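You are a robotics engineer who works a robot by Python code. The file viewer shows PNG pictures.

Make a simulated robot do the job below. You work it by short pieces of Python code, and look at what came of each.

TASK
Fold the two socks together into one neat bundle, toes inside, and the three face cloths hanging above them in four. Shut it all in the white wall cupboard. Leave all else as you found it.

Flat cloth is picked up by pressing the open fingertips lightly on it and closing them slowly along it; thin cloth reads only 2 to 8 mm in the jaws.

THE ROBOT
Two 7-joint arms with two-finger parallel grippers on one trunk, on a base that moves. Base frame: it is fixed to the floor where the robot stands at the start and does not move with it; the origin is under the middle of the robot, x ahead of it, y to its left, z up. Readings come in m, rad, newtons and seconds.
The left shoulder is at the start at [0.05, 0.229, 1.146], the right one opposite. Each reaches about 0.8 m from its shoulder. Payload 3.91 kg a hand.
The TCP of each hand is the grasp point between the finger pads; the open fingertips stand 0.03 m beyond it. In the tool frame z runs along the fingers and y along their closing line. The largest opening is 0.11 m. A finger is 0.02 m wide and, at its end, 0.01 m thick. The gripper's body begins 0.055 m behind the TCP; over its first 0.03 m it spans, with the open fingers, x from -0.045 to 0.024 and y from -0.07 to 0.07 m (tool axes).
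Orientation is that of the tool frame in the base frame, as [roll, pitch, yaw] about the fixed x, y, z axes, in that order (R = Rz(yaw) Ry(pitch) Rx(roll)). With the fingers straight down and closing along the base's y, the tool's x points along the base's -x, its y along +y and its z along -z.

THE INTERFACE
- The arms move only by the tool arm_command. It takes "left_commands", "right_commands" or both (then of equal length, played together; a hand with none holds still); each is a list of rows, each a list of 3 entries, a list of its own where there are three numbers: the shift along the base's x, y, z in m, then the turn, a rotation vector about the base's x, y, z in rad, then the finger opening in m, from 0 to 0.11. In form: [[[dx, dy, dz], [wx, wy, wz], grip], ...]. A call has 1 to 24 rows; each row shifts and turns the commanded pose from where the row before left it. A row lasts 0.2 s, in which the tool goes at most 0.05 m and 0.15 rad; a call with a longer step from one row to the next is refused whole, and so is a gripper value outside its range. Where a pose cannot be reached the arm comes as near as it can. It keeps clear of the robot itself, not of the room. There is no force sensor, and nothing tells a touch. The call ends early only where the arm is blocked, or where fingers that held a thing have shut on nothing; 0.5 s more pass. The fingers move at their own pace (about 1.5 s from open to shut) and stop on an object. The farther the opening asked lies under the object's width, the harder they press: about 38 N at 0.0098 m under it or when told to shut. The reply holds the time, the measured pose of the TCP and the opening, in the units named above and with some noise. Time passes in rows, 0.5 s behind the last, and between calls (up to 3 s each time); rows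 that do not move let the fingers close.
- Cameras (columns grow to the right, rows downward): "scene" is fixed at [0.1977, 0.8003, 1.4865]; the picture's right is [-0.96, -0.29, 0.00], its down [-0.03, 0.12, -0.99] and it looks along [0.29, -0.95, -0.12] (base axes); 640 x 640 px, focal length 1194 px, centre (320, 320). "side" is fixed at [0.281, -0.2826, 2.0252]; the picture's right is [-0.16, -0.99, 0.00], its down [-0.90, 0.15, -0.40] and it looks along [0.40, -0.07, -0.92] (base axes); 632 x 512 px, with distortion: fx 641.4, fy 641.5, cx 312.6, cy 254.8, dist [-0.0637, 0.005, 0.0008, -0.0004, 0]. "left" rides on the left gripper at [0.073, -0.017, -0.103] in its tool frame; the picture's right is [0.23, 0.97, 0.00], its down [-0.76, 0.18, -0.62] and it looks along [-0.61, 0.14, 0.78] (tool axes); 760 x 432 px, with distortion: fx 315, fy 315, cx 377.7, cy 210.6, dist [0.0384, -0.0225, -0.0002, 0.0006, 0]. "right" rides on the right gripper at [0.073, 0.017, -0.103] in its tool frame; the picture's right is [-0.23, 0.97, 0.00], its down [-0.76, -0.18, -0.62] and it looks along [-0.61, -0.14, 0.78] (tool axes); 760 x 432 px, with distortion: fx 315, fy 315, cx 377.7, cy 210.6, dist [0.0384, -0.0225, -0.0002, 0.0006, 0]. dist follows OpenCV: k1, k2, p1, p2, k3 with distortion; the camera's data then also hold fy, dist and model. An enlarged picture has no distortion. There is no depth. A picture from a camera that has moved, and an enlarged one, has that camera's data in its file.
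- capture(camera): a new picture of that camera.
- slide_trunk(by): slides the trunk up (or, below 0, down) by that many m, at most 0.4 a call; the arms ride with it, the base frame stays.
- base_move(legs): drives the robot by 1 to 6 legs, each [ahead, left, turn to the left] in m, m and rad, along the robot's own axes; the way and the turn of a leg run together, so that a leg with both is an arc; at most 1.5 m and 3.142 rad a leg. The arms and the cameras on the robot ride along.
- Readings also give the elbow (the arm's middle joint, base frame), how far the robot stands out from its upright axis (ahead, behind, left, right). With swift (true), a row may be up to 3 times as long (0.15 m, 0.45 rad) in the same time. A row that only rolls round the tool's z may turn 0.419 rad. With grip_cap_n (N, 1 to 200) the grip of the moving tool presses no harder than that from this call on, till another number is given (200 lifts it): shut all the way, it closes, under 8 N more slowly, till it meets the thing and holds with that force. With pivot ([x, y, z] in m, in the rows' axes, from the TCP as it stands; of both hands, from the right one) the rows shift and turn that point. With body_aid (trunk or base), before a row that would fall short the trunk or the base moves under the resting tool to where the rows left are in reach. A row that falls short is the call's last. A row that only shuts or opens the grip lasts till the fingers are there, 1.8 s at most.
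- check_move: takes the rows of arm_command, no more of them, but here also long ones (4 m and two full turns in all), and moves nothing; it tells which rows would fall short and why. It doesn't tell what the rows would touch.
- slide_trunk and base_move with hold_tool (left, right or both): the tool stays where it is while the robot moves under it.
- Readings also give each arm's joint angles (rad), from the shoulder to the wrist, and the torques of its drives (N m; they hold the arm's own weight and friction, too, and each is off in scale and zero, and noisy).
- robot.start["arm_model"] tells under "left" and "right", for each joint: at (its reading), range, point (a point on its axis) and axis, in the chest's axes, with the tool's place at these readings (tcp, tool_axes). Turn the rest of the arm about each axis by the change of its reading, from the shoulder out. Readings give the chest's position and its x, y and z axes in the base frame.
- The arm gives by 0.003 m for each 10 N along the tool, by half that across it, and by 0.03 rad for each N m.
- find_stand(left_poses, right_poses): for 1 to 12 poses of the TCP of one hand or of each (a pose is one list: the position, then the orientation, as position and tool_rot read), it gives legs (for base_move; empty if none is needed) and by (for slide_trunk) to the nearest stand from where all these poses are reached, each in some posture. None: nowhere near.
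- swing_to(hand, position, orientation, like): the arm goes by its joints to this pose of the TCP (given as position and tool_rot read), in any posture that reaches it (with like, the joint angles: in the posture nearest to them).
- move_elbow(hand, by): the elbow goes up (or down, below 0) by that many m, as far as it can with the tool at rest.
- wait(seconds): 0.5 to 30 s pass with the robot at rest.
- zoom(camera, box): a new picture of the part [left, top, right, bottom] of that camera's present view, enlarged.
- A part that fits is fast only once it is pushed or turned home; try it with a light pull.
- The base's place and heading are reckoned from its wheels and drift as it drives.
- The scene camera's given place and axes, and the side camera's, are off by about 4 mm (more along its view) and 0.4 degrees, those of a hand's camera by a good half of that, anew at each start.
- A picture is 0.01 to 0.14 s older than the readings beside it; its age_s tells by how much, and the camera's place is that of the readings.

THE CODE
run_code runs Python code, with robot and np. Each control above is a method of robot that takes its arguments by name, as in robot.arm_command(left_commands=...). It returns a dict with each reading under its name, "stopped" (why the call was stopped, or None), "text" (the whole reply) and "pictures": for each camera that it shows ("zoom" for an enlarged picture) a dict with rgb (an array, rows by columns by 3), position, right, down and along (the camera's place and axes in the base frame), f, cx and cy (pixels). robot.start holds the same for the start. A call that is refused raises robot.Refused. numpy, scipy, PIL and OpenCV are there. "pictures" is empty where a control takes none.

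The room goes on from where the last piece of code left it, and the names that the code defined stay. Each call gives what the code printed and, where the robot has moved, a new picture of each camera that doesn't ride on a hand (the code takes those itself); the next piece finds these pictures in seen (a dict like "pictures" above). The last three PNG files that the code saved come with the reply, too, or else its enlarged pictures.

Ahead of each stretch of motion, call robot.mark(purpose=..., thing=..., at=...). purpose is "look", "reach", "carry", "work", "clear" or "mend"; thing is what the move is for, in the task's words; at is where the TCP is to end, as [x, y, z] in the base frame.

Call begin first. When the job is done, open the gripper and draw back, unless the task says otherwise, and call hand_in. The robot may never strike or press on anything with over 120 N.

Request:
begin()

```text
The code runs in /workdir/runs/start0.
time: 0.0
left_position: [0.3483, -0.064, 1.3629]
left_tool_rot: [-3.138, -0.007, 3.141]
left_gripper_width: 0.11
left_joint angles: [2.669, -0.195, -1.976, 0.737, -0.389, 2.005, -2.166]
left_joint torques: [7.67, 4.15, 3.35, -4.62, 0.11, 0.05, 0.0]
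left_elbow: [0.1939, 0.1509, 1.4101]
right_position: [0.2663, -0.3227, 1.3506]
right_tool_rot: [-3.141, -0.005, 3.135]
right_gripper_width: 0.11
right_joint angles: [0.208, 2.508, 0.407, 1.571, -0.517, 2.007, -2.775]
right_joint torques: [3.27, 3.31, 3.49, -5.35, -0.06, -0.03, 0.01]
right_elbow: [0.0149, -0.4061, 1.399]
trunk travel left (down, up): [-0.366, 0.137]
robot x, y, heading: [0.0031, -0.0008, 0.0]
stands out: [0.39, 0.3, 0.3, 0.48]
chest position: [-0.0001, 0.0001, 1.1464]
chest axes: [[1.0, 0.0, 0.0], [0.0, 1.0, 0.0], [0.0, 0.0, 1.0]]
at 0 s; pictures: scene, side
```

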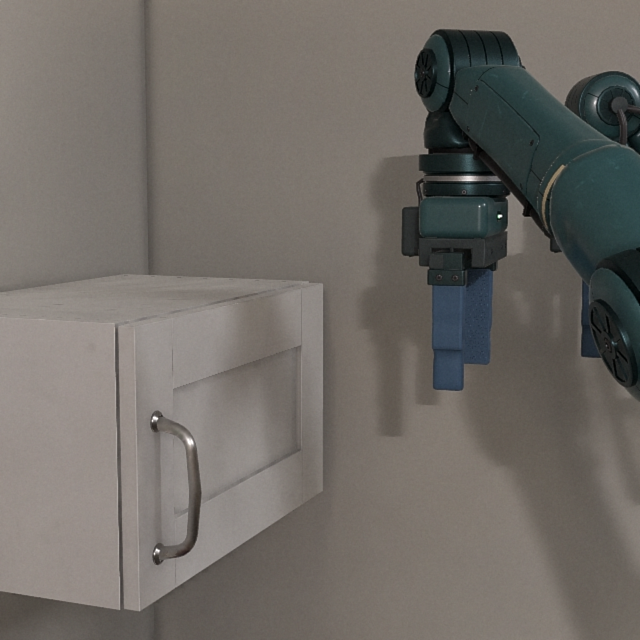

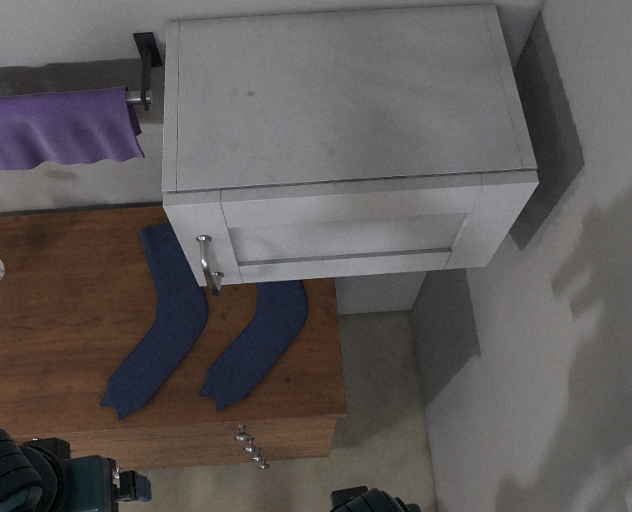

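```python
import numpy as np, cv2, json
from PIL import Image
print(robot.start.keys())
print(robot.start['arm_model'])
P={}
for c in ['scene','side','left','right']:
    r=robot.capture(camera=c)
    p=r['pictures'][c]; P[c]=p
    print(c,{k:v for k,v in p.items() if k!='rgb'})
    Image.fromarray(p['rgb']).save(f'{c}0.png')
print(r['text'])
```

```text
dict_keys(['stopped', 'text', 'time', 'left_position', 'left_tool_rot', 'left_gripper_width', 'left_joint angles', 'left_joint torques', 'left_elbow', 'right_position', 'right_tool_rot', 'right_gripper_width', 'right_joint angles', 'right_joint torques', 'right_elbow', 'trunk travel left (down, up)', 'robot x, y, heading', 'stands out', 'chest position', 'chest axes', 'pictures', 'arm_model'])
{'left': {'at': [2.66826, -0.19495, -1.97536, 0.73723, -0.38851, 2.00486, -2.16613], 'range': [[-1.15192, 2.96706], [-0.40143, 2.56563], [-2.56563, 2.56563], [0.03491, 2.51327], [-2.86234, 2.86234], [-2.00713, 2.00713], [-3.00197, 3.00197]], 'point': [[0.05, 0.1646, 0.0], [0.05, 0.229, 0.0], [0.0916, 0.211, 0.0812], [0.194, 0.1509, 0.2639], [0.2452, 0.0897, 0.3209], [0.3496, -0.0633, 0.4065], [0.3492, -0.0635, 0.3515]], 'axis': [[0.0, -1.0, 0.0], [-0.8901, 0.0, 0.4558], [-0.4472, 0.1938, -0.8732], [0.853, 0.3861, -0.3512], [-0.512, 0.7497, -0.4193], [0.8278, 0.5609, -0.0079], [0.0073, 0.0032, 1.0]], 'slides': [False, False, False, False, False, False, False], 'tcp': [0.3482, -0.0639, 0.2165], 'tool_axes': [[-1.0, -0.0001, 0.0073], [-0.0001, 1.0, -0.0032], [-0.0073, -0.0032, -1.0]]}, 'right': {'at': [0.20804, 2.50717, 0.40631, 1.57149, -0.51732, 2.00713, -2.77542], 'range': [[-1.15192, 2.96706], [-0.40143, 2.56563], [-2.56563, 2.56563], [0.03491, 2.51327], [-2.86234, 2.86234], [-2.00713, 2.00713], [-3.00197, 3.00197]], 'point': [[0.05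, -0.1646, 0.0], [0.05, -0.229, 0.0], [0.0345, -0.2841, 0.0733], [0.0154, -0.4064, 0.2527], [0.0937, -0.3876, 0.3086], [0.2672, -0.3226, 0.394], [0.267, -0.3226, 0.339]], 'axis': [[0.0, -1.0, 0.0], [-0.9784, 0.0, -0.2066], [-0.1664, -0.5927, 0.788], [-0.4992, 0.7398, 0.451], [0.8505, 0.3188, 0.4185], [-0.3519, 0.936, 0.0021], [-0.005, 0.0003, -1.0]], 'slides': [False, False, False, False, False, False, False], 'tcp': [0.2663, -0.3225, 0.204], 'tool_axes': [[-1.0, 0.0066, 0.005], [0.0066, 1.0, 0.0003], [-0.005, 0.0003, -1.0]]}}
scene {'position': array([0.1977, 0.8003, 1.4865]), 'right': array([-0.9575, -0.2886,  0.    ]), 'down': array([-0.0349,  0.1158, -0.9927]), 'along': array([ 0.2865, -0.9504, -0.1209]), 'f': 1194.3, 'cx': 320.0, 'cy': 320.0, 'age_s': 0.114}
side {'position': array([ 0.281 , -0.2826,  2.0252]), 'right': array([-0.1649, -0.9863,  0.    ]), 'down': array([-0.9034,  0.151 , -0.4012]), 'along': array([ 0.3957, -0.0662, -0.916 ]), 'f': 641.4, 'cx': 312.6, 'cy': 254.8, 'fy': 641.5, 'dist': array([-0.0637,  0.005 ,  0.0008, -0.0004,  0.    ]), 'model': 'radial', 'age_s': 0.132}
left {'position': array([ 0.2755, -0.0804,  1.4662]), 'right': array([-2.278e-01,  9.737e-01,  6.000e-04]), 'down': array([0.7662, 0.1788, 0.6171]), 'along': array([ 0.6008,  0.141 , -0.7868]), 'f': 315.0, 'cx': 377.7, 'cy': 210.6, 'fy': 315.0, 'dist': array([ 0.0384, -0.0225, -0.0002,  0.0006,  0.    ]), 'model': 'radial', 'age_s': 0.135}
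right {'position': array([ 0.1933, -0.3054,  1.4537]), 'right': array([0.2331, 0.9724, 0.0011]), 'down': array([ 0.7639, -0.1838,  0.6186]), 'along': array([ 0.6017, -0.1434, -0.7857]), 'f': 315.0, 'cx': 377.7, 'cy': 210.6, 'fy': 315.0, 'dist': array([ 0.0384, -0.0225, -0.0002,  0.0006,  0.    ]), 'model': 'radial', 'age_s': 0.121}
taken
at 0 s; pictures: side0.png, left0.png, right0.png
```

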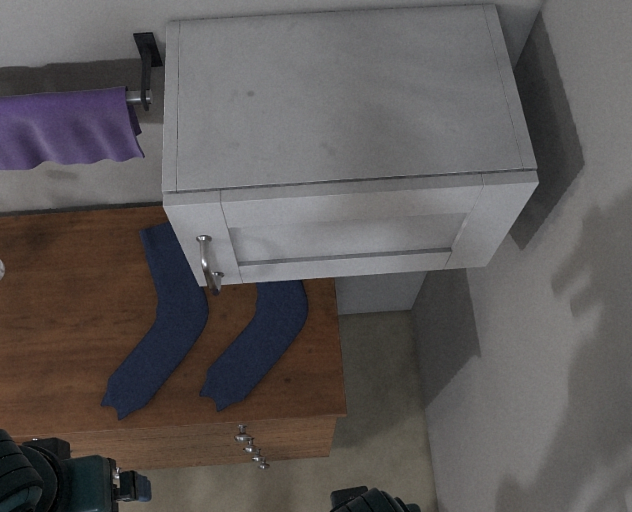

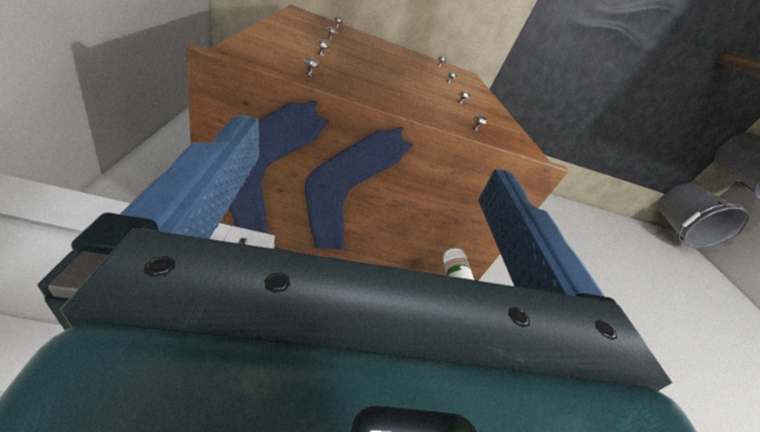

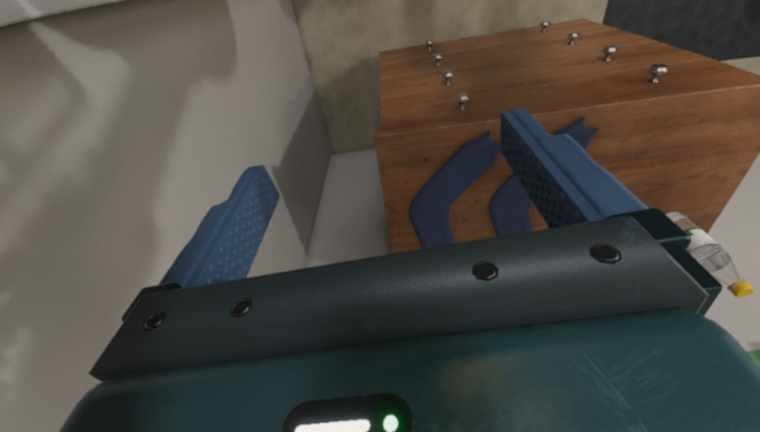

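```python
from scipy.spatial.transform import Rotation as Rot
def Kof(p): return np.array([[p['f'],0,p['cx']],[0,p.get('fy',p['f']),p['cy']],[0,0,1.]])
def Rof(p):
    R=np.array([p['right'],p['down'],p['along']],float)
    U,_,Vt=np.linalg.svd(R); return U@Vt
def ray(p,uv):
    d=p.get('dist',None)
    d=np.zeros(5) if d is None else np.array(d,float)
    n=cv2.undistortPointsIter(np.array([[uv]],float),Kof(p),d,None,None,(3,50,1e-9))[0,0]
    v=Rof(p).T@np.array([n[0],n[1],1.]); return np.array(p['position'],float),v/np.linalg.norm(v)
def hit(p,uv,val,ax=2):
    o,v=ray(p,uv); return o+v*(val-o[ax])/v[ax]
def proj(p,X):
    X=np.atleast_2d(np.array(X,float))
    d=p.get('dist',None); d=np.zeros(5) if d is None else np.array(d,float)
    Xc=(X-np.array(p['position']))@Rof(p).T
    x=Xc[:,0]/Xc[:,2]; y=Xc[:,1]/Xc[:,2]; r2=x*x+y*y
    k=1+d[0]*r2+d[1]*r2*r2+d[4]*r2**3
    xd=x*k+2*d[2]*x*y+d[3]*(r2+2*x*x); yd=y*k+d[2]*(r2+2*y*y)+2*d[3]*x*y
    K=Kof(p); out=np.stack([K[0,0]*xd+K[0,2],K[1,1]*yd+K[1,2]],1)
    out[(Xc[:,2]<=0)|(r2>3.2)]=-1e4
    return out
def tri(*obs):
    A=np.zeros((3,3));b=np.zeros(3);rs=[]
    for p,uv in obs:
        o,v=ray(p,uv);M=np.eye(3)-np.outer(v,v);A+=M;b+=M@o;rs.append((o,M))
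    X=np.linalg.solve(A,b)
    return X.round(4),[round(float(np.linalg.norm(M@(X-o))),4) for o,M in rs]
def save(p,name,scale=1,gain=1.0):
    a=p['rgb'] if isinstance(p,dict) else p
    if gain!=1: a=(255*(a/255.)**(1/gain)).astype(np.uint8)
    im=Image.fromarray(a)
    if scale!=1: im=im.resize((int(im.width*scale),int(im.height*scale)),Image.LANCZOS)
    im.save(name)
def zoom(c,box,name=None,gain=1.0):
    p=robot.zoom(camera=c,box=box)['pictures']['zoom']
    if name: save(p,name,gain=gain)
    return p
Z1=zoom('side',[80,200,360,440],'z1.png',1.4)
Z2=zoom('left',[170,0,590,300],'z2.png',1.3)
Z3=zoom('side',[0,0,220,200],'z3.png',1.3)
for z in (Z1,Z2,Z3): print(z['rgb'].shape,{k:v for k,v in z.items() if k!='rgb'})
```

```text
(511, 632, 3) {'position': array([ 0.281 , -0.2826,  2.0252]), 'right': array([-0.1649, -0.9863,  0.    ]), 'down': array([-0.9034,  0.151 , -0.4012]), 'along': array([ 0.3957, -0.0662, -0.916 ]), 'f': 1349.3, 'cx': 513.6, 'cy': 116.2, 'age_s': 0.132}
(434, 760, 3) {'position': array([ 0.2755, -0.0804,  1.4662]), 'right': array([-2.278e-01,  9.737e-01,  6.000e-04]), 'down': array([0.7662, 0.1788, 0.6171]), 'along': array([ 0.6008,  0.141 , -0.7868]), 'f': 460.5, 'cx': 376.9, 'cy': 303.8, 'age_s': 0.135}
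(511, 632, 3) {'position': array([ 0.281 , -0.2826,  2.0252]), 'right': array([-0.1649, -0.9863,  0.    ]), 'down': array([-0.9034,  0.151 , -0.4012]), 'along': array([ 0.3957, -0.0662, -0.916 ]), 'f': 1583.7, 'cx': 813.1, 'cy': 646.1, 'age_s': 0.132}
at 0 s; pictures: z1.png, z2.png, z3.png
```

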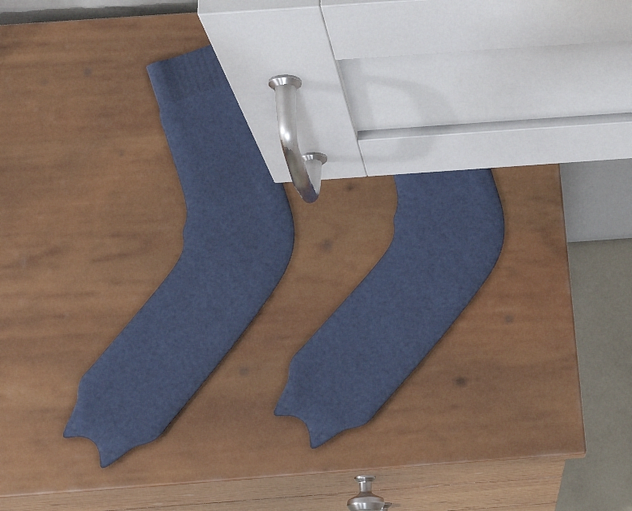

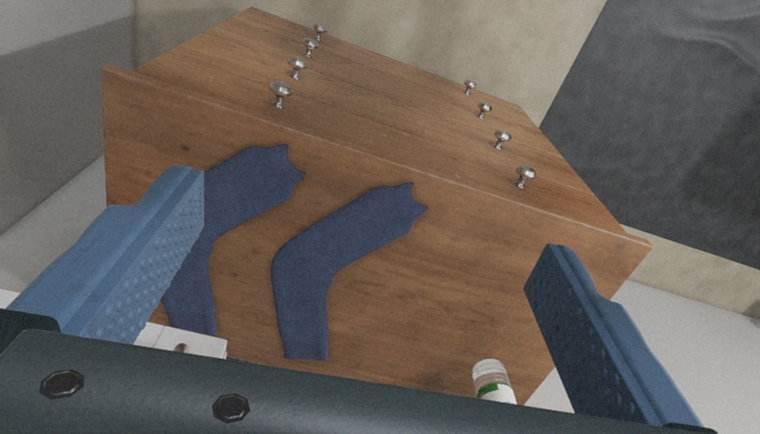

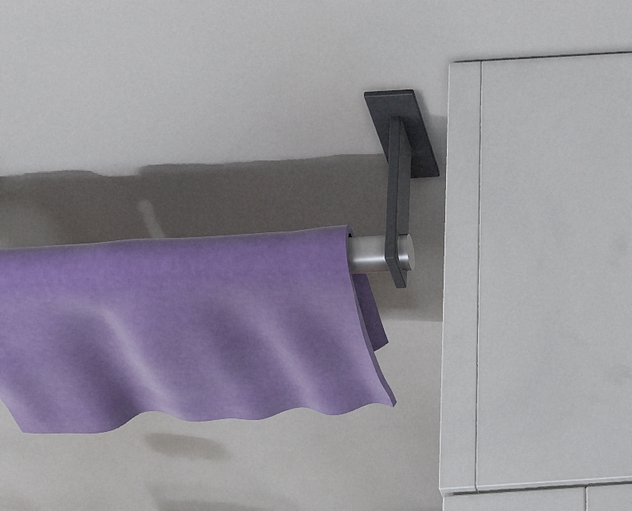

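```python
S=P['side'];L=P['left'];Rr=P['right'];SC=P['scene']
print('dresser front right corner',tri((Z1,(586,453)),(Z2,(104,67)),(Rr,(376,135))))
print('sockL toe pts',tri((Z1,(64,436)),(Z2,(428,207)),(Rr,(598,129))),tri((Z1,(103,467)),(Z2,(412,183)),(Rr,(582,118))))
print('sockR toe pts',tri((Z1,(275,414)),(Z2,(305,174))),tri((Z1,(313,448)),(Z2,(287,145)),(Rr,(488,131))))
print('sockL cuff',tri((Z1,(147,66)),(Z2,(327,359))))
print('dresser left front',tri((Z2,(652,243)),(L,(567,168))))
print('cupb top front left',tri((S,(163,193)),(SC,(133,323))))
print('cupb top front right',tri((S,(537,169)),(SC,(323,283))))
print('cupb bot front right',tri((S,(486,266)),(SC,(323,491))))
print('cupb bot front left',tri((S,(199,286)),(SC,(139,611))))
print('cupb top back right',tri((S,(495,5)),(SC,(128,274))))
print('handle top',tri((S,(204,238)),(SC,(157,421))),'bot',tri((S,(217,274)),(SC,(159,553))))
Z4=zoom('scene',[60,280,400,640],'z4.png',1.2)
Z5=zoom('side',[150,160,290,310],'z5.png',1.2)
Z6=zoom('side',[420,130,580,290],'z6.png',1.2)
```

```text
dresser front right corner (array([ 0.4672, -0.376 ,  0.845 ]), [0.0016, 0.0013, 0.0028])
sockL toe pts (array([0.5561, 0.0629, 0.8487]), [0.0015, 0.0015, 0.0013]) (array([0.5254, 0.0304, 0.8471]), [0.0025, 0.001, 0.0018])
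sockR toe pts (array([ 0.5424, -0.1187,  0.8576]), [0.0009, 0.0009]) (array([ 0.5114, -0.1482,  0.8456]), [0.0023, 0.0011, 0.0015])
sockL cuff (array([ 0.8997, -0.0286,  0.8474]), [0.0025, 0.0025])
dresser left front (array([ 0.2755, -0.0804,  1.4662]), [0.0, 0.0])
cupb top front left (array([ 0.6716, -0.1707,  1.357 ]), [0.0061, 0.0061])
cupb top front right (array([ 0.6299, -0.6214,  1.3549]), [0.0078, 0.0078])
cupb bot front right (array([ 0.6217, -0.6196,  1.0868]), [0.0, 0.0])
cupb bot front left (array([ 0.663 , -0.1661,  1.0874]), [0.0001, 0.0001])
cupb top back right (array([ 0.9027, -0.6461,  1.3558]), [0.0018, 0.0018])
handle top (array([ 0.6586, -0.2007,  1.2593]), [0.0008, 0.0008]) bot (array([ 0.6586, -0.2005,  1.1325]), [0.0007, 0.0007])
at 0 s; pictures: z4.png, z5.png, z6.png
```

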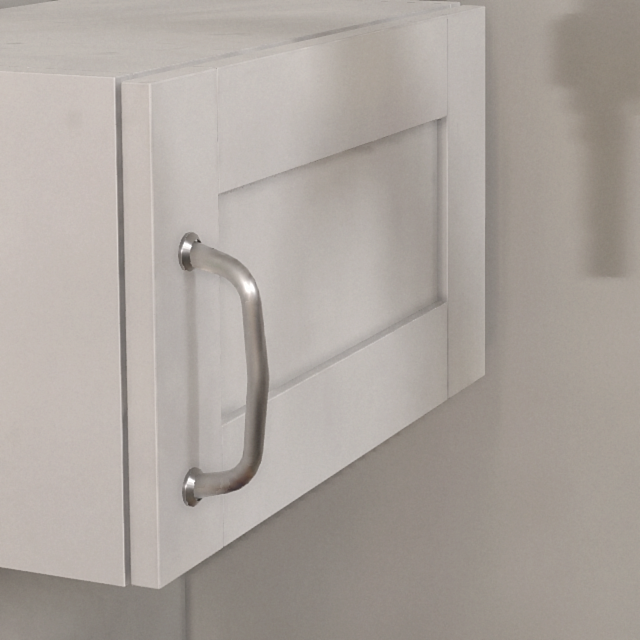

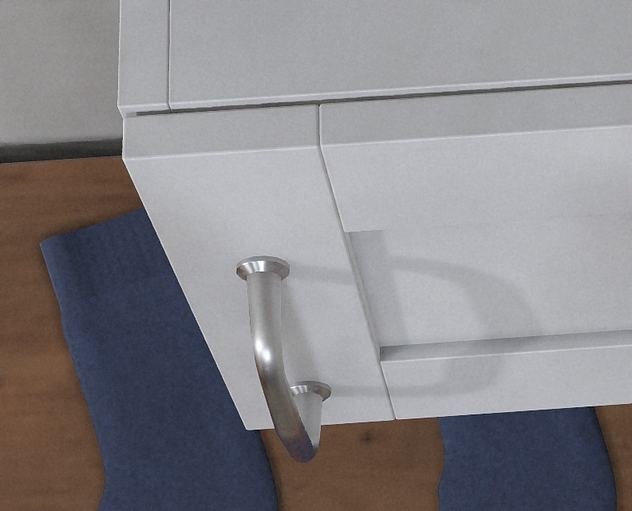

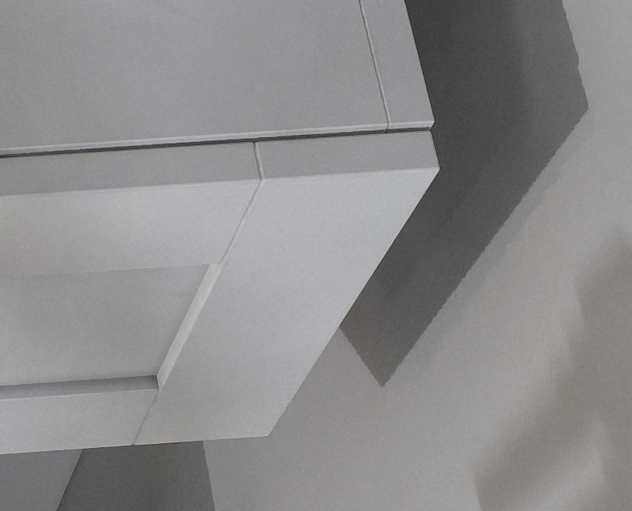

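```python
print('door top FL',tri((Z5,(125,159)),(Z4,(152,83))))
print('door bot FL',tri((Z5,(247,430)),(Z4,(160,588))))
print('door top FR',tri((Z6,(439,169)),(Z4,(485,6))))
print('door bot FR',tri((Z6,(268,435)),(Z4,(485,375))))
print('carc top FL',tri((Z5,(119,108)),(Z4,(115,77))))
print('handle top base',tri((Z5,(263,267)),(Z4,(188,251))),'bot base',tri((Z5,(309,391)),(Z4,(191,487))))
for v in [(262,320),(264,350),(275,400),(290,435),(303,455)]:
    o,d=ray(Z5,v)
    pts=np.array([o+d*t for t in np.linspace(0.8,1.05,251)])
    uv=proj(Z4,pts)
    print(v,[ (tuple(uv[i].round()),tuple(pts[i].round(3))) for i in range(0,251,25)])
def topview(p,z,xr=(0.35,1.05),yr=(-0.5,0.7),res=0.001,name=None,gain=1.3,grid=0.1,T=None):
    xs=np.arange(xr[1],xr[0],-res); ys=np.arange(yr[1],yr[0],-res)
    X,Y=np.meshgrid(xs,ys,indexing='ij')
    W=np.stack([X.ravel(),Y.ravel(),np.full(X.size,z)],1)
    if T is not None: W=T(W)
    uv=proj(p,W).reshape(len(xs),len(ys),2).astype(np.float32)
    im=cv2.remap(p['rgb'],uv[...,0],uv[...,1],cv2.INTER_CUBIC)
    im=(255*(im/255.)**(1/gain)).astype(np.uint8).copy()
    if grid:
        ov=im.copy()
        for x in np.arange(np.ceil(xr[0]/grid)*grid,xr[1],grid):
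            r=int(round((xr[1]-x)/res)); cv2.line(ov,(0,r),(im.shape[1],r),(255,255,0),1); 
        for y in np.arange(np.ceil(yr[0]/grid)*grid,yr[1],grid):
            c=int(round((yr[1]-y)/res)); cv2.line(ov,(c,0),(c,im.shape[0]),(255,255,0),1)
        im=cv2.addWeighted(im,0.75,ov,0.25,0)
        for x in np.arange(np.ceil(xr[0]/grid)*grid,xr[1],grid):
            r=int(round((xr[1]-x)/res)); cv2.putText(im,f'{x:.2f}',(2,r-2),0,0.4,(255,255,0),1)
        for y in np.arange(np.ceil(yr[0]/grid)*grid,yr[1],grid):
            c=int(round((yr[1]-y)/res)); cv2.putText(im,f'{y:.2f}',(c+2,12),0,0.4,(255,255,0),1)
    if name: Image.fromarray(im).save(name)
    return im
topview(S,0.845,name='t1.png');topview(L,0.845,name='t2.png');topview(Rr,0.845,name='t3.png');
```

```text
door top FL (array([ 0.6623, -0.1671,  1.3516]), [0.0006, 0.0006])
door bot FL (array([ 0.6623, -0.1667,  1.0875]), [0.0001, 0.0001])
door top FR (array([ 0.6215, -0.619 ,  1.3519]), [0.0003, 0.0003])
door bot FR (array([ 0.6216, -0.6195,  1.0869]), [0.0003, 0.0003])
carc top FL (array([ 0.6822, -0.1667,  1.3538]), [0.0002, 0.0002])
handle top base (array([ 0.6591, -0.2005,  1.2588]), [0.0001, 0.0001]) bot base (array([ 0.659 , -0.2008,  1.131 ]), [0.0006, 0.0006])
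(262, 320) [((np.float64(265.0), np.float64(170.0)), (np.float64(0.616), np.float64(-0.203), np.float64(1.303))), ((np.float64(244.0), np.float64(213.0)), (np.float64(0.627), np.float64(-0.2), np.float64(1.281))), ((np.float64(224.0), np.float64(256.0)), (np.float64(0.637), np.float64(-0.198), np.float64(1.258))), ((np.float64(205.0), np.float64(298.0)), (np.float64(0.648), np.float64(-0.195), np.float64(1.236))), ((np.float64(185.0), np.float64(340.0)), (np.float64(0.658), np.float64(-0.193), np.float64(1.213))), ((np.float64(165.0), np.float64(382.0)), (np.float64(0.669), np.float64(-0.19), np.float64(1.19))), ((np.float64(146.0), np.float64(423.0)), (np.float64(0.679), np.float64(-0.188), np.float64(1.168))), ((np.float64(126.0), np.float64(465.0)), (np.float64(0.689), np.float64(-0.185), np.float64(1.145))), ((np.float64(107.0), np.float64(506.0)), (np.float64(0.7), np.float64(-0.183), np.float64(1.123))), ((np.float64(88.0), np.float64(547.0)), (np.float64(0.71), np.float64(-0.18), np.float64(1.1))), ((np.float64(69.0), np.float64(587.0)), (np.float64(0.721), np.float64(-0.178), np.float64(1.078)))]
(264, 350) [((np.float64(282.0), np.float64(180.0)), (np.float64(0.606), np.float64(-0.202), np.float64(1.299))), ((np.float64(262.0), np.float64(223.0)), (np.float64(0.616), np.float64(-0.199), np.float64(1.276))), ((np.float64(243.0), np.float64(266.0)), (np.float64(0.627), np.float64(-0.197), np.float64(1.253))), ((np.float64(223.0), np.float64(309.0)), (np.float64(0.637), np.float64(-0.194), np.float64(1.231))), ((np.float64(204.0), np.float64(351.0)), (np.float64(0.647), np.float64(-0.192), np.float64(1.208))), ((np.float64(185.0), np.float64(394.0)), (np.float64(0.657), np.float64(-0.189), np.float64(1.185))), ((np.float64(166.0), np.float64(436.0)), (np.float64(0.667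), np.float64(-0.187), np.float64(1.163))), ((np.float64(147.0), np.float64(477.0)), (np.float64(0.677), np.float64(-0.184), np.float64(1.14))), ((np.float64(128.0), np.float64(519.0)), (np.float64(0.688), np.float64(-0.182), np.float64(1.117))), ((np.float64(109.0), np.float64(560.0)), (np.float64(0.698), np.float64(-0.179), np.float64(1.094))), ((np.float64(90.0), np.float64(601.0)), (np.float64(0.708), np.float64(-0.177), np.float64(1.072)))]
(275, 400) [((np.float64(314.0), np.float64(196.0)), (np.float64(0.589), np.float64(-0.203), np.float64(1.291))), ((np.float64(295.0), np.float64(240.0)), (np.float64(0.599), np.float64(-0.201), np.float64(1.268))), ((np.float64(276.0), np.float64(283.0)), (np.float64(0.609), np.float64(-0.198), np.float64(1.245))), ((np.float64(257.0), np.float64(326.0)), (np.float64(0.618), np.float64(-0.196), np.float64(1.222))), ((np.float64(239.0), np.float64(369.0)), (np.float64(0.628), np.float64(-0.193), np.float64(1.2))), ((np.float64(221.0), np.float64(412.0)), (np.float64(0.637), np.float64(-0.191), np.float64(1.177))), ((np.float64(202.0), np.float64(455.0)), (np.float64(0.647), np.float64(-0.188), np.float64(1.154))), ((np.float64(184.0), np.float64(497.0)), (np.float64(0.657), np.float64(-0.186), np.float64(1.131))), ((np.float64(166.0), np.float64(539.0)), (np.float64(0.666), np.float64(-0.183), np.float64(1.108))), ((np.float64(148.0), np.float64(581.0)), (np.float64(0.676), np.float64(-0.181), np.float64(1.085))), ((np.float64(130.0), np.float64(622.0)), (np.float64(0.686), np.float64(-0.178), np.float64(1.062)))]
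(290, 435) [((np.float64(339.0), np.float64(206.0)), (np.float64(0.577), np.float64(-0.206), np.float64(1.286))), ((np.float64(320.0), np.float64(250.0)), (np.float64(0.586), np.float64(-0.204), np.float64(1.263))), ((np.float64(302.0), np.float64(294.0)), (np.float64(0.596), np.float64(-0.202), np.float64(1.24))), ((np.float64(284.0), np.float64(338.0)), (np.float64(0.605), np.float64(-0.199), np.float64(1.217))), ((np.float64(267.0), np.float64(381.0)), (np.float64(0.614), np.float64(-0.197), np.float64(1.193))), ((np.float64(249.0), np.float64(424.0)), (np.float64(0.623), np.float64(-0.195), np.float64(1.17))), ((np.float64(231.0), np.float64(467.0)), (np.float64(0.633), np.float64(-0.192), np.float64(1.147))), ((np.float64(214.0), np.float64(509.0)), (np.float64(0.642), np.float64(-0.19), np.float64(1.124))), ((np.float64(196.0), np.float64(552.0)), (np.float64(0.651), np.float64(-0.187), np.float64(1.101))), ((np.float64(179.0), np.float64(594.0)), (np.float64(0.66), np.float64(-0.185), np.float64(1.078))), ((np.float64(162.0), np.float64(636.0)), (np.float64(0.67), np.float64(-0.183), np.float64(1.055)))]
(303, 455) [((np.float64(354.0), np.float64(212.0)), (np.float64(0.57), np.float64(-0.21), np.float64(1.283))), ((np.float64(337.0), np.float64(256.0)), (np.float64(0.579), np.float64(-0.208), np.float64(1.259))), ((np.float64(319.0), np.float64(300.0)), (np.float64(0.588), np.float64(-0.205), np.float64(1.236))), ((np.float64(302.0), np.float64(344.0)), (np.float64(0.597), np.float64(-0.203), np.float64(1.213))), ((np.float64(284.0), np.float64(387.0)), (np.float64(0.606), np.float64(-0.201), np.float64(1.19))), ((np.float64(267.0), np.float64(430.0)), (np.float64(0.615), np.float64(-0.199), np.float64(1.167))), ((np.float64(250.0), np.float64(473.0)), (np.float64(0.624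), np.float64(-0.196), np.float64(1.143))), ((np.float64(233.0), np.float64(516.0)), (np.float64(0.633), np.float64(-0.194), np.float64(1.12))), ((np.float64(216.0), np.float64(558.0)), (np.float64(0.642), np.float64(-0.192), np.float64(1.097))), ((np.float64(199.0), np.float64(600.0)), (np.float64(0.651), np.float64(-0.19), np.float64(1.074))), ((np.float64(182.0), np.float64(642.0)), (np.float64(0.66), np.float64(-0.187), np.float64(1.051)))]
at 0 s; pictures: t1.png, t2.png, t3.png
```

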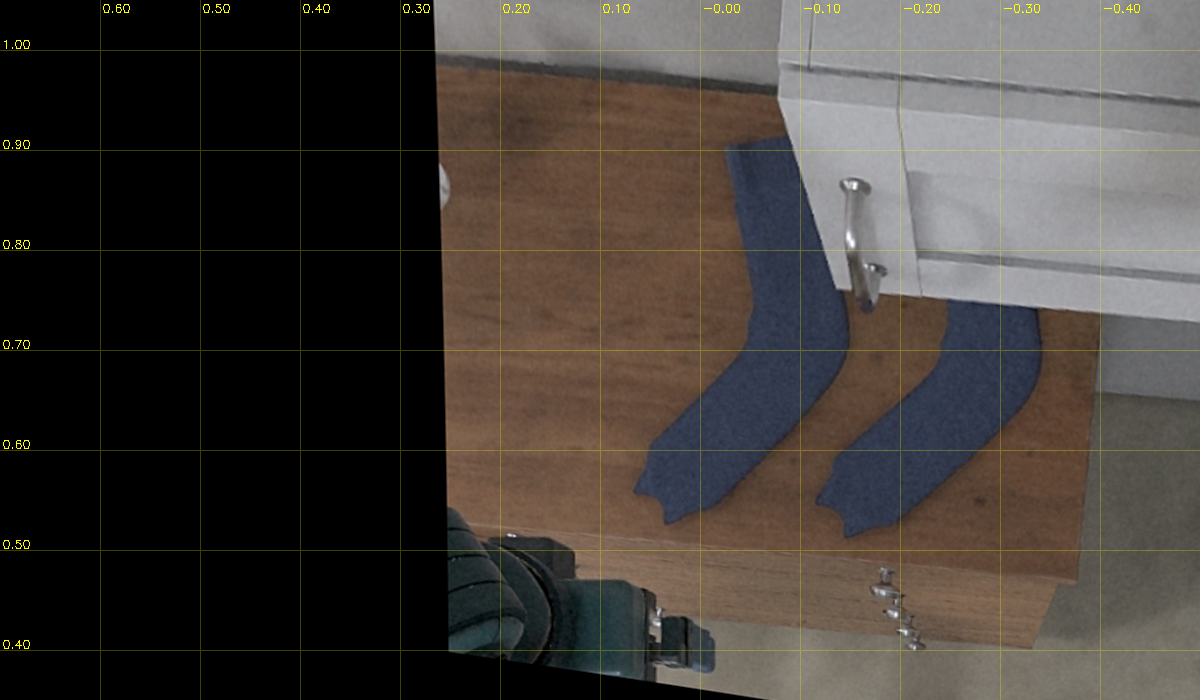

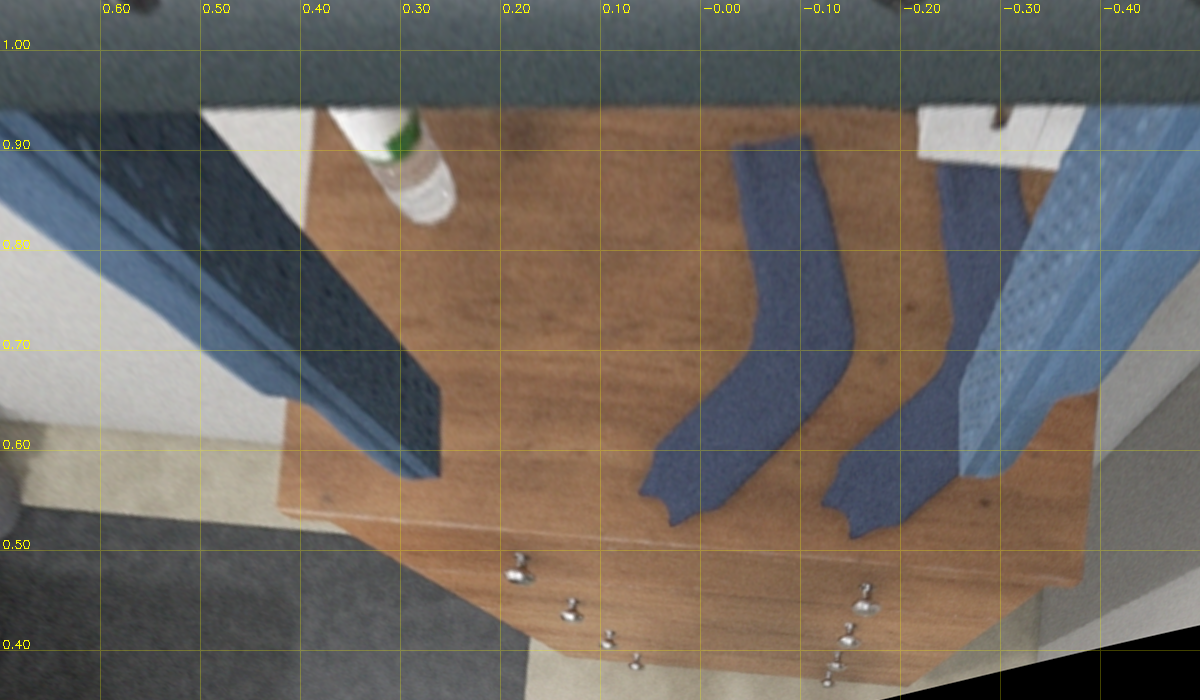

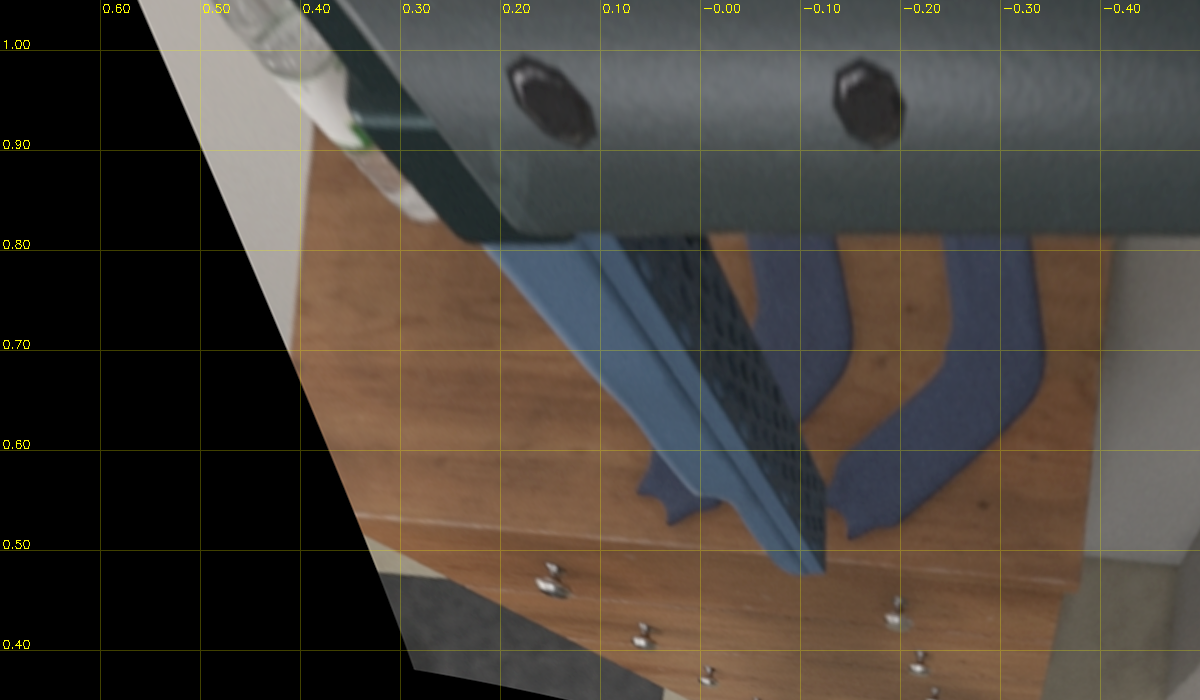

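```python
np.set_printoptions(precision=4,suppress=True,linewidth=160)
ANG=0.090
RM=Rot.from_euler('z',-ANG).as_matrix()   # room axes in base frame
def B(u): return np.asarray(u,float)@RM.T   # room -> base
def U(x): return np.asarray(x,float)@RM     # base -> room
def hitU(p,uv,val,ax):
    o,v=ray(p,uv); o=U(o); v=U(v); return o+v*(val-o[ax])/v[ax]
print('cupb back top L',hitU(Z3,(452,62),1.354,2),'R',hitU(S,(495,5),1.354,2))
print('dresser back',hitU(S,(5,217),0.845,2),hitU(S,(160,206),0.845,2))
print('dresser front',hitU(S,(100,430),0.845,2),hitU(S,(346,414),0.845,2),hitU(L,(567,168),0.845,2))
for w in (0.957,0.965):
    print('plate',[hitU(Z3,q,w-0.003,0) for q in [(365,93),(413,91),(439,176),(390,179)]])
    print('arm root',hitU(Z3,(397,120),w-0.003,0))
for z in (1.22,1.25,1.28,1.31):
    print(z,'rod end',hitU(Z3,(409,252),z,2),'rod',hitU(Z3,(365,254),z,2))
print('green?',[hitU(Rr,(755,357),u,0) for u in (0.85,0.9)])
Z7=zoom('side',[95,20,185,170],'z7.png',1.4)
Z8=zoom('right',[620,180,760,432],'z8.png',1.2)
Z9=zoom('side',[90,340,190,430],'z9.png',1.6)
```

```text
cupb back top L [ 0.9644 -0.1063  1.354 ] R [ 0.9611 -0.5629  1.354 ]
dresser back [0.9558 0.3402 0.845 ] [0.9557 0.0138 0.845 ]
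dresser front [0.5044 0.115  0.845 ] [ 0.5012 -0.332   0.845 ] [0.4956 0.463  0.845 ]
plate [array([ 0.954 , -0.0568,  1.3454]), array([ 0.954 , -0.0831,  1.3448]), array([ 0.954 , -0.0823,  1.2749]), array([ 0.954 , -0.0534,  1.2748])]
arm root [ 0.954  -0.0691  1.3232]
plate [array([ 0.962 , -0.0543,  1.337 ]), array([ 0.962 , -0.0809,  1.3364]), array([ 0.962 , -0.0802,  1.2657]), array([ 0.962 , -0.0509,  1.2656])]
arm root [ 0.962  -0.0668  1.3145]
1.22 rod end [ 0.9432 -0.0521  1.22  ] rod [ 0.9438 -0.0248  1.22  ]
1.25 rod end [ 0.9194 -0.0597  1.25  ] rod [ 0.92   -0.0335  1.25  ]
1.28 rod end [ 0.8957 -0.0673  1.28  ] rod [ 0.8962 -0.0421  1.28  ]
1.31 rod end [ 0.8719 -0.0749  1.31  ] rod [ 0.8724 -0.0507  1.31  ]
green? [array([0.85  , 0.2844, 1.1798]), array([0.9   , 0.3297, 1.158 ])]
at 0 s; pictures: z7.png, z8.png, z9.png
```

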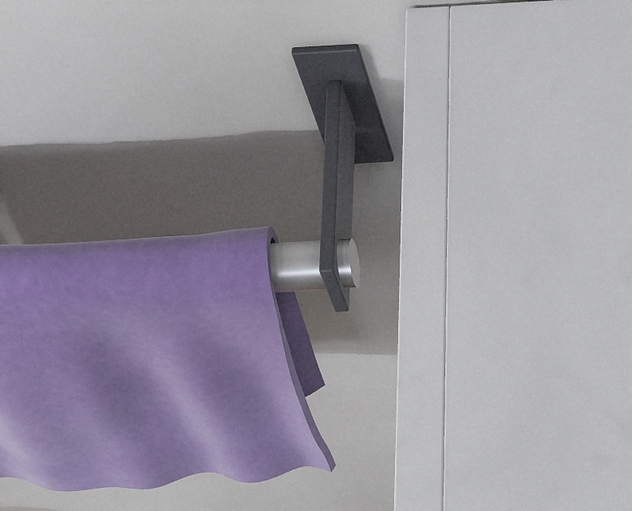

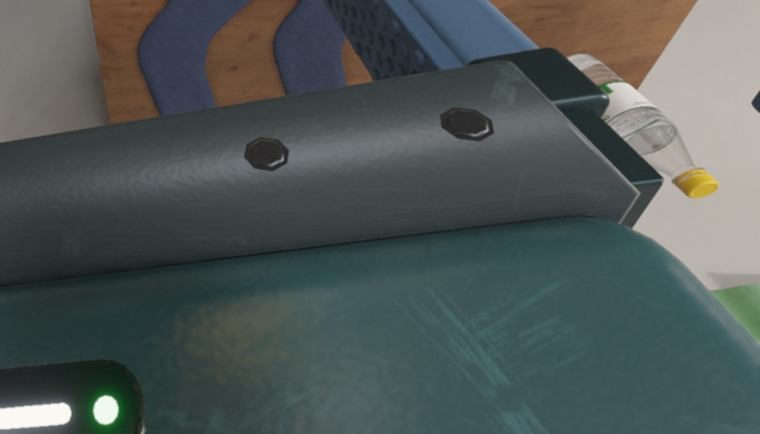

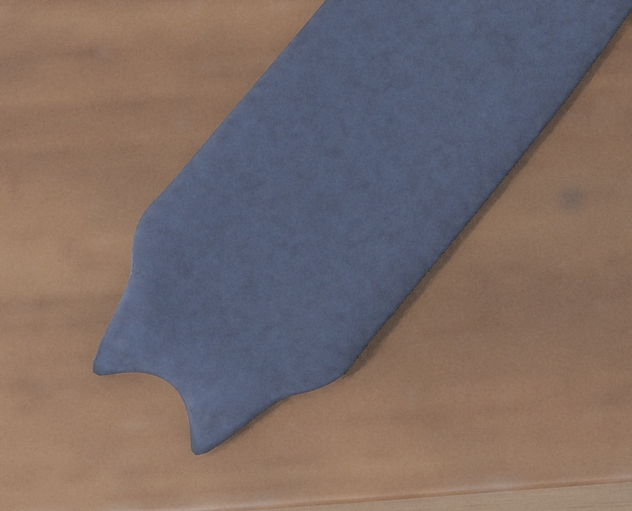

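```python
from scipy.optimize import least_squares
print('room corner floor',hitU(S,(412,310),0,2),'right wall floor',hitU(S,(425,400),0,2),hitU(S,(436,505),0,2))
print('bottle base',U(hit(L,(456,257),0.85)),'cap',U(tri((Z8,(698,184)),(Rr,(740,288)))[0]),[hitU(Z8,(698,184),u,0) for u in(0.82,0.835,0.85)])
for u in (0.84,0.86,0.88): print(u,'purple front corners',hitU(Z3,(395,405),u,0),hitU(Z3,(24,432),u,0))
for u in (0.89,0.91): print(u,'back corner',hitU(Z3,(387,343),u,0))
AM=robot.start['arm_model']
def rodr(a,t):
    K=np.array([[0,-a[2],a[1]],[a[2],0,-a[0]],[-a[1],a[0],0]]); return np.eye(3)+np.sin(t)*K+(1-np.cos(t))*K@K
MOD={}
for h in ('left','right'):
    m=AM[h]; ax=np.array(m['axis']); ax/=np.linalg.norm(ax,axis=1)[:,None]
    R0=np.array(m['tool_axes']).T; Uu,_,Vt=np.linalg.svd(R0)
    MOD[h]=dict(q0=np.array(m['at']),ax=ax,pt=np.array(m['point']),tcp=np.array(m['tcp']),R0=Uu@Vt,lo=np.array(m['range'])[:,0],hi=np.array(m['range'])[:,1])
def fk(h,q,full=False):
    m=MOD[h]; R=np.eye(3); t=np.zeros(3); pts=[];axs=[]
    for i in range(7):
        pts.append(R@m['pt'][i]+t); axs.append(R@m['ax'][i])
        Ri=rodr(m['ax'][i],q[i]-m['q0'][i]); ti=m['pt'][i]-Ri@m['pt'][i]
        t=R@ti+t; R=R@Ri
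    p=R@m['tcp']+t; Rt=R@m['R0']
    return (p,Rt,np.array(pts),np.array(axs)) if full else (p,Rt)
def jac(h,q):
    p,R,pts,axs=fk(h,q,True); return np.vstack([np.cross(axs,p-pts).T,axs.T])
# chest = (position in room frame, heading in room frame)
def chest_of(r):
    c=U(r['chest position']); a=np.array(r['chest axes'])[0]; return (c,np.arctan2(a[1],a[0])+ANG)
def Rz(a): return rodr(np.array([0,0,1.]),a)
def fkW(h,q,ch):
    p,R,pts,axs=fk(h,q,True); C=Rz(ch[1]); return C@p+ch[0],C@R,pts@C.T+ch[0]
def ik(h,p,R,ch,q0,w=0.02,qpref=None,iters=60):
    C=Rz(ch[1]); pl=C.T@(np.array(p)-ch[0]); Rl=C.T@R; m=MOD[h]; q=np.clip(np.array(q0,float),m['lo'],m['hi'])
    mid=(m['lo']+m['hi'])/2; half=(m['hi']-m['lo'])/2
    for k in range(iters):
        pp,RR,pts,axs=fk(h,q,True); J=np.vstack([np.cross(axs,pp-pts).T,0.3*axs.T])
        e=np.r_[pl-pp,0.3*Rot.from_matrix(Rl@RR.T).as_rotvec()]
        act=np.ones(7)
        for _ in range(3):
            Ja=J*act; Ji=Ja.T@np.linalg.inv(Ja@Ja.T+1e-4*np.eye(6)); dq=Ji@e
            if k<iters-12 and w>0:
                g=-((q-mid)/half)**5/half if qpref is None else (np.array(qpref)-q)
                dq=dq+(np.diag(act)-Ji@Ja)@(w*g)
            bad=((q+dq>m['hi'])&(q>=m['hi']-1e-6))|((q+dq<m['lo'])&(q<=m['lo']+1e-6))
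            if not (bad&(act>0)).any(): break
            act[bad]=0
        s=np.abs(dq).max()
        if s>0.3: dq*=0.3/s
        q=np.clip(q+dq,m['lo'],m['hi'])
        if s<1e-5: break
    pp,RR=fk(h,q)
    return q,np.linalg.norm(pl-pp),np.linalg.norm(Rot.from_matrix(Rl@RR.T).as_rotvec())
def margin(h,q): m=MOD[h]; return float(np.minimum(q-m['lo'],m['hi']-q).min())
def ori(yaw,pitch,roll):
    """fingers along yaw (deg, left +), pitch below the horizontal; roll 0: closing line level, camera under/behind; 180: camera on top; +90: camera on the left"""
    y,p_,r=np.radians([yaw,pitch,roll])
    z=np.array([np.cos(p_)*np.cos(y),np.cos(p_)*np.sin(y),-np.sin(p_)]); yy=np.array([-np.sin(y),np.cos(y),0]); x=np.cross(yy,z)
    return np.stack([x,yy,z],1)@Rz(r)
def poseof(r,h): return U(r[h+'_position']),RM.T@Rot.from_euler('xyz',r[h+'_tool_rot']).as_matrix()
last=robot.start
ch0=chest_of(last); print(ch0)
for h in MOD:
    p,R,pts=fkW(h,np.array(last[h+'_joint angles']),ch0); print(h,p,poseof(last,h)[0],pts[3],U(last[h+'_elbow']))
    print(' zero pose',fk(h,np.zeros(7),True))
print(ori(0,90,0),ori(0,0,90))
```

```text
room corner floor [ 0.9649 -0.6381  0.    ] right wall floor [ 0.6652 -0.6388  0.    ] [ 0.3525 -0.628   0.    ]
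bottle base [0.8283 0.3571 0.85  ] cap [ 0.22   -0.2868  1.4537] [array([0.82  , 0.3403, 1.0626]), array([0.835 , 0.3559, 1.0528]), array([0.85  , 0.3716, 1.043 ])]
0.84 purple front corners [ 0.84   -0.0435  1.2075] [0.84   0.1794 1.2041]
0.86 purple front corners [ 0.86   -0.0356  1.1769] [0.86   0.1957 1.1734]
0.88 purple front corners [ 0.88   -0.0276  1.1463] [0.88   0.212  1.1426]
0.89 back corner [ 0.89   -0.0355  1.2007]
0.91 back corner [ 0.91   -0.0279  1.1725]
(array([-0.0001,  0.0001,  1.1464]), np.float64(0.09))
left [ 0.3525 -0.0321  1.3631] [ 0.3526 -0.0324  1.3629] [0.1794 0.1678 1.4104] [0.1796 0.1677 1.4101]
 zero pose (array([ 0.0499,  0.229 , -0.8   ]), array([[-1.    , -0.    ,  0.    ],
       [-0.    ,  1.    , -0.0002],
       [-0.    , -0.0002, -1.    ]]), array([[ 0.05  ,  0.1646,  0.    ],
       [ 0.05  ,  0.229 ,  0.    ],
       [ 0.05  ,  0.229 , -0.093 ],
       [ 0.07  ,  0.229 , -0.31  ],
       [ 0.05  ,  0.229 , -0.406 ],
       [ 0.0499,  0.229 , -0.61  ],
       [ 0.0499,  0.229 , -0.665 ]]), array([[ 0.    , -1.    ,  0.    ],
       [ 1.    ,  0.    ,  0.0001],
       [-0.    ,  0.0001,  1.    ],
       [ 0.0001, -1.    ,  0.0001],
       [ 0.    ,  0.0001,  1.    ],
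       [ 0.0001, -1.    ,  0.0001],
       [-0.    ,  0.0002,  1.    ]]))
right [ 0.2941 -0.2969  1.3507] [ 0.2942 -0.2975  1.3506] [ 0.0517 -0.4031  1.3993] [ 0.0513 -0.4031  1.399 ]
 zero pose (array([ 0.05  , -0.2289, -0.8   ]), array([[-1.    ,  0.0001,  0.0001],
       [ 0.0001,  1.    ,  0.    ],
       [-0.0001,  0.    , -1.    ]]), array([[ 0.05  , -0.1646,  0.    ],
       [ 0.05  , -0.229 ,  0.    ],
       [ 0.05  , -0.229 , -0.093 ],
       [ 0.07  , -0.229 , -0.31  ],
       [ 0.0501, -0.229 , -0.406 ],
       [ 0.05  , -0.229 , -0.61  ],
       [ 0.05  , -0.229 , -0.665 ]]), array([[ 0.    , -1.    ,  0.    ],
       [-1.    ,  0.    , -0.0001],
       [ 0.0001,  0.    , -1.    ],
       [-0.0001, -1.    ,  0.    ],
       [ 0.0001, -0.    , -1.    ],
       [-0.    , -1.    ,  0.0001],
       [ 0.0001,  0.    , -1.    ]]))
[[-1.  0.  0.]
 [ 0.  1.  0.]
 [-0.  0. -1.]] [[ 0.  0.  1.]
 [ 1.  0.  0.]
 [-0.  1.  0.]]
at 0 s; pictures: none, as the robot has not moved
```

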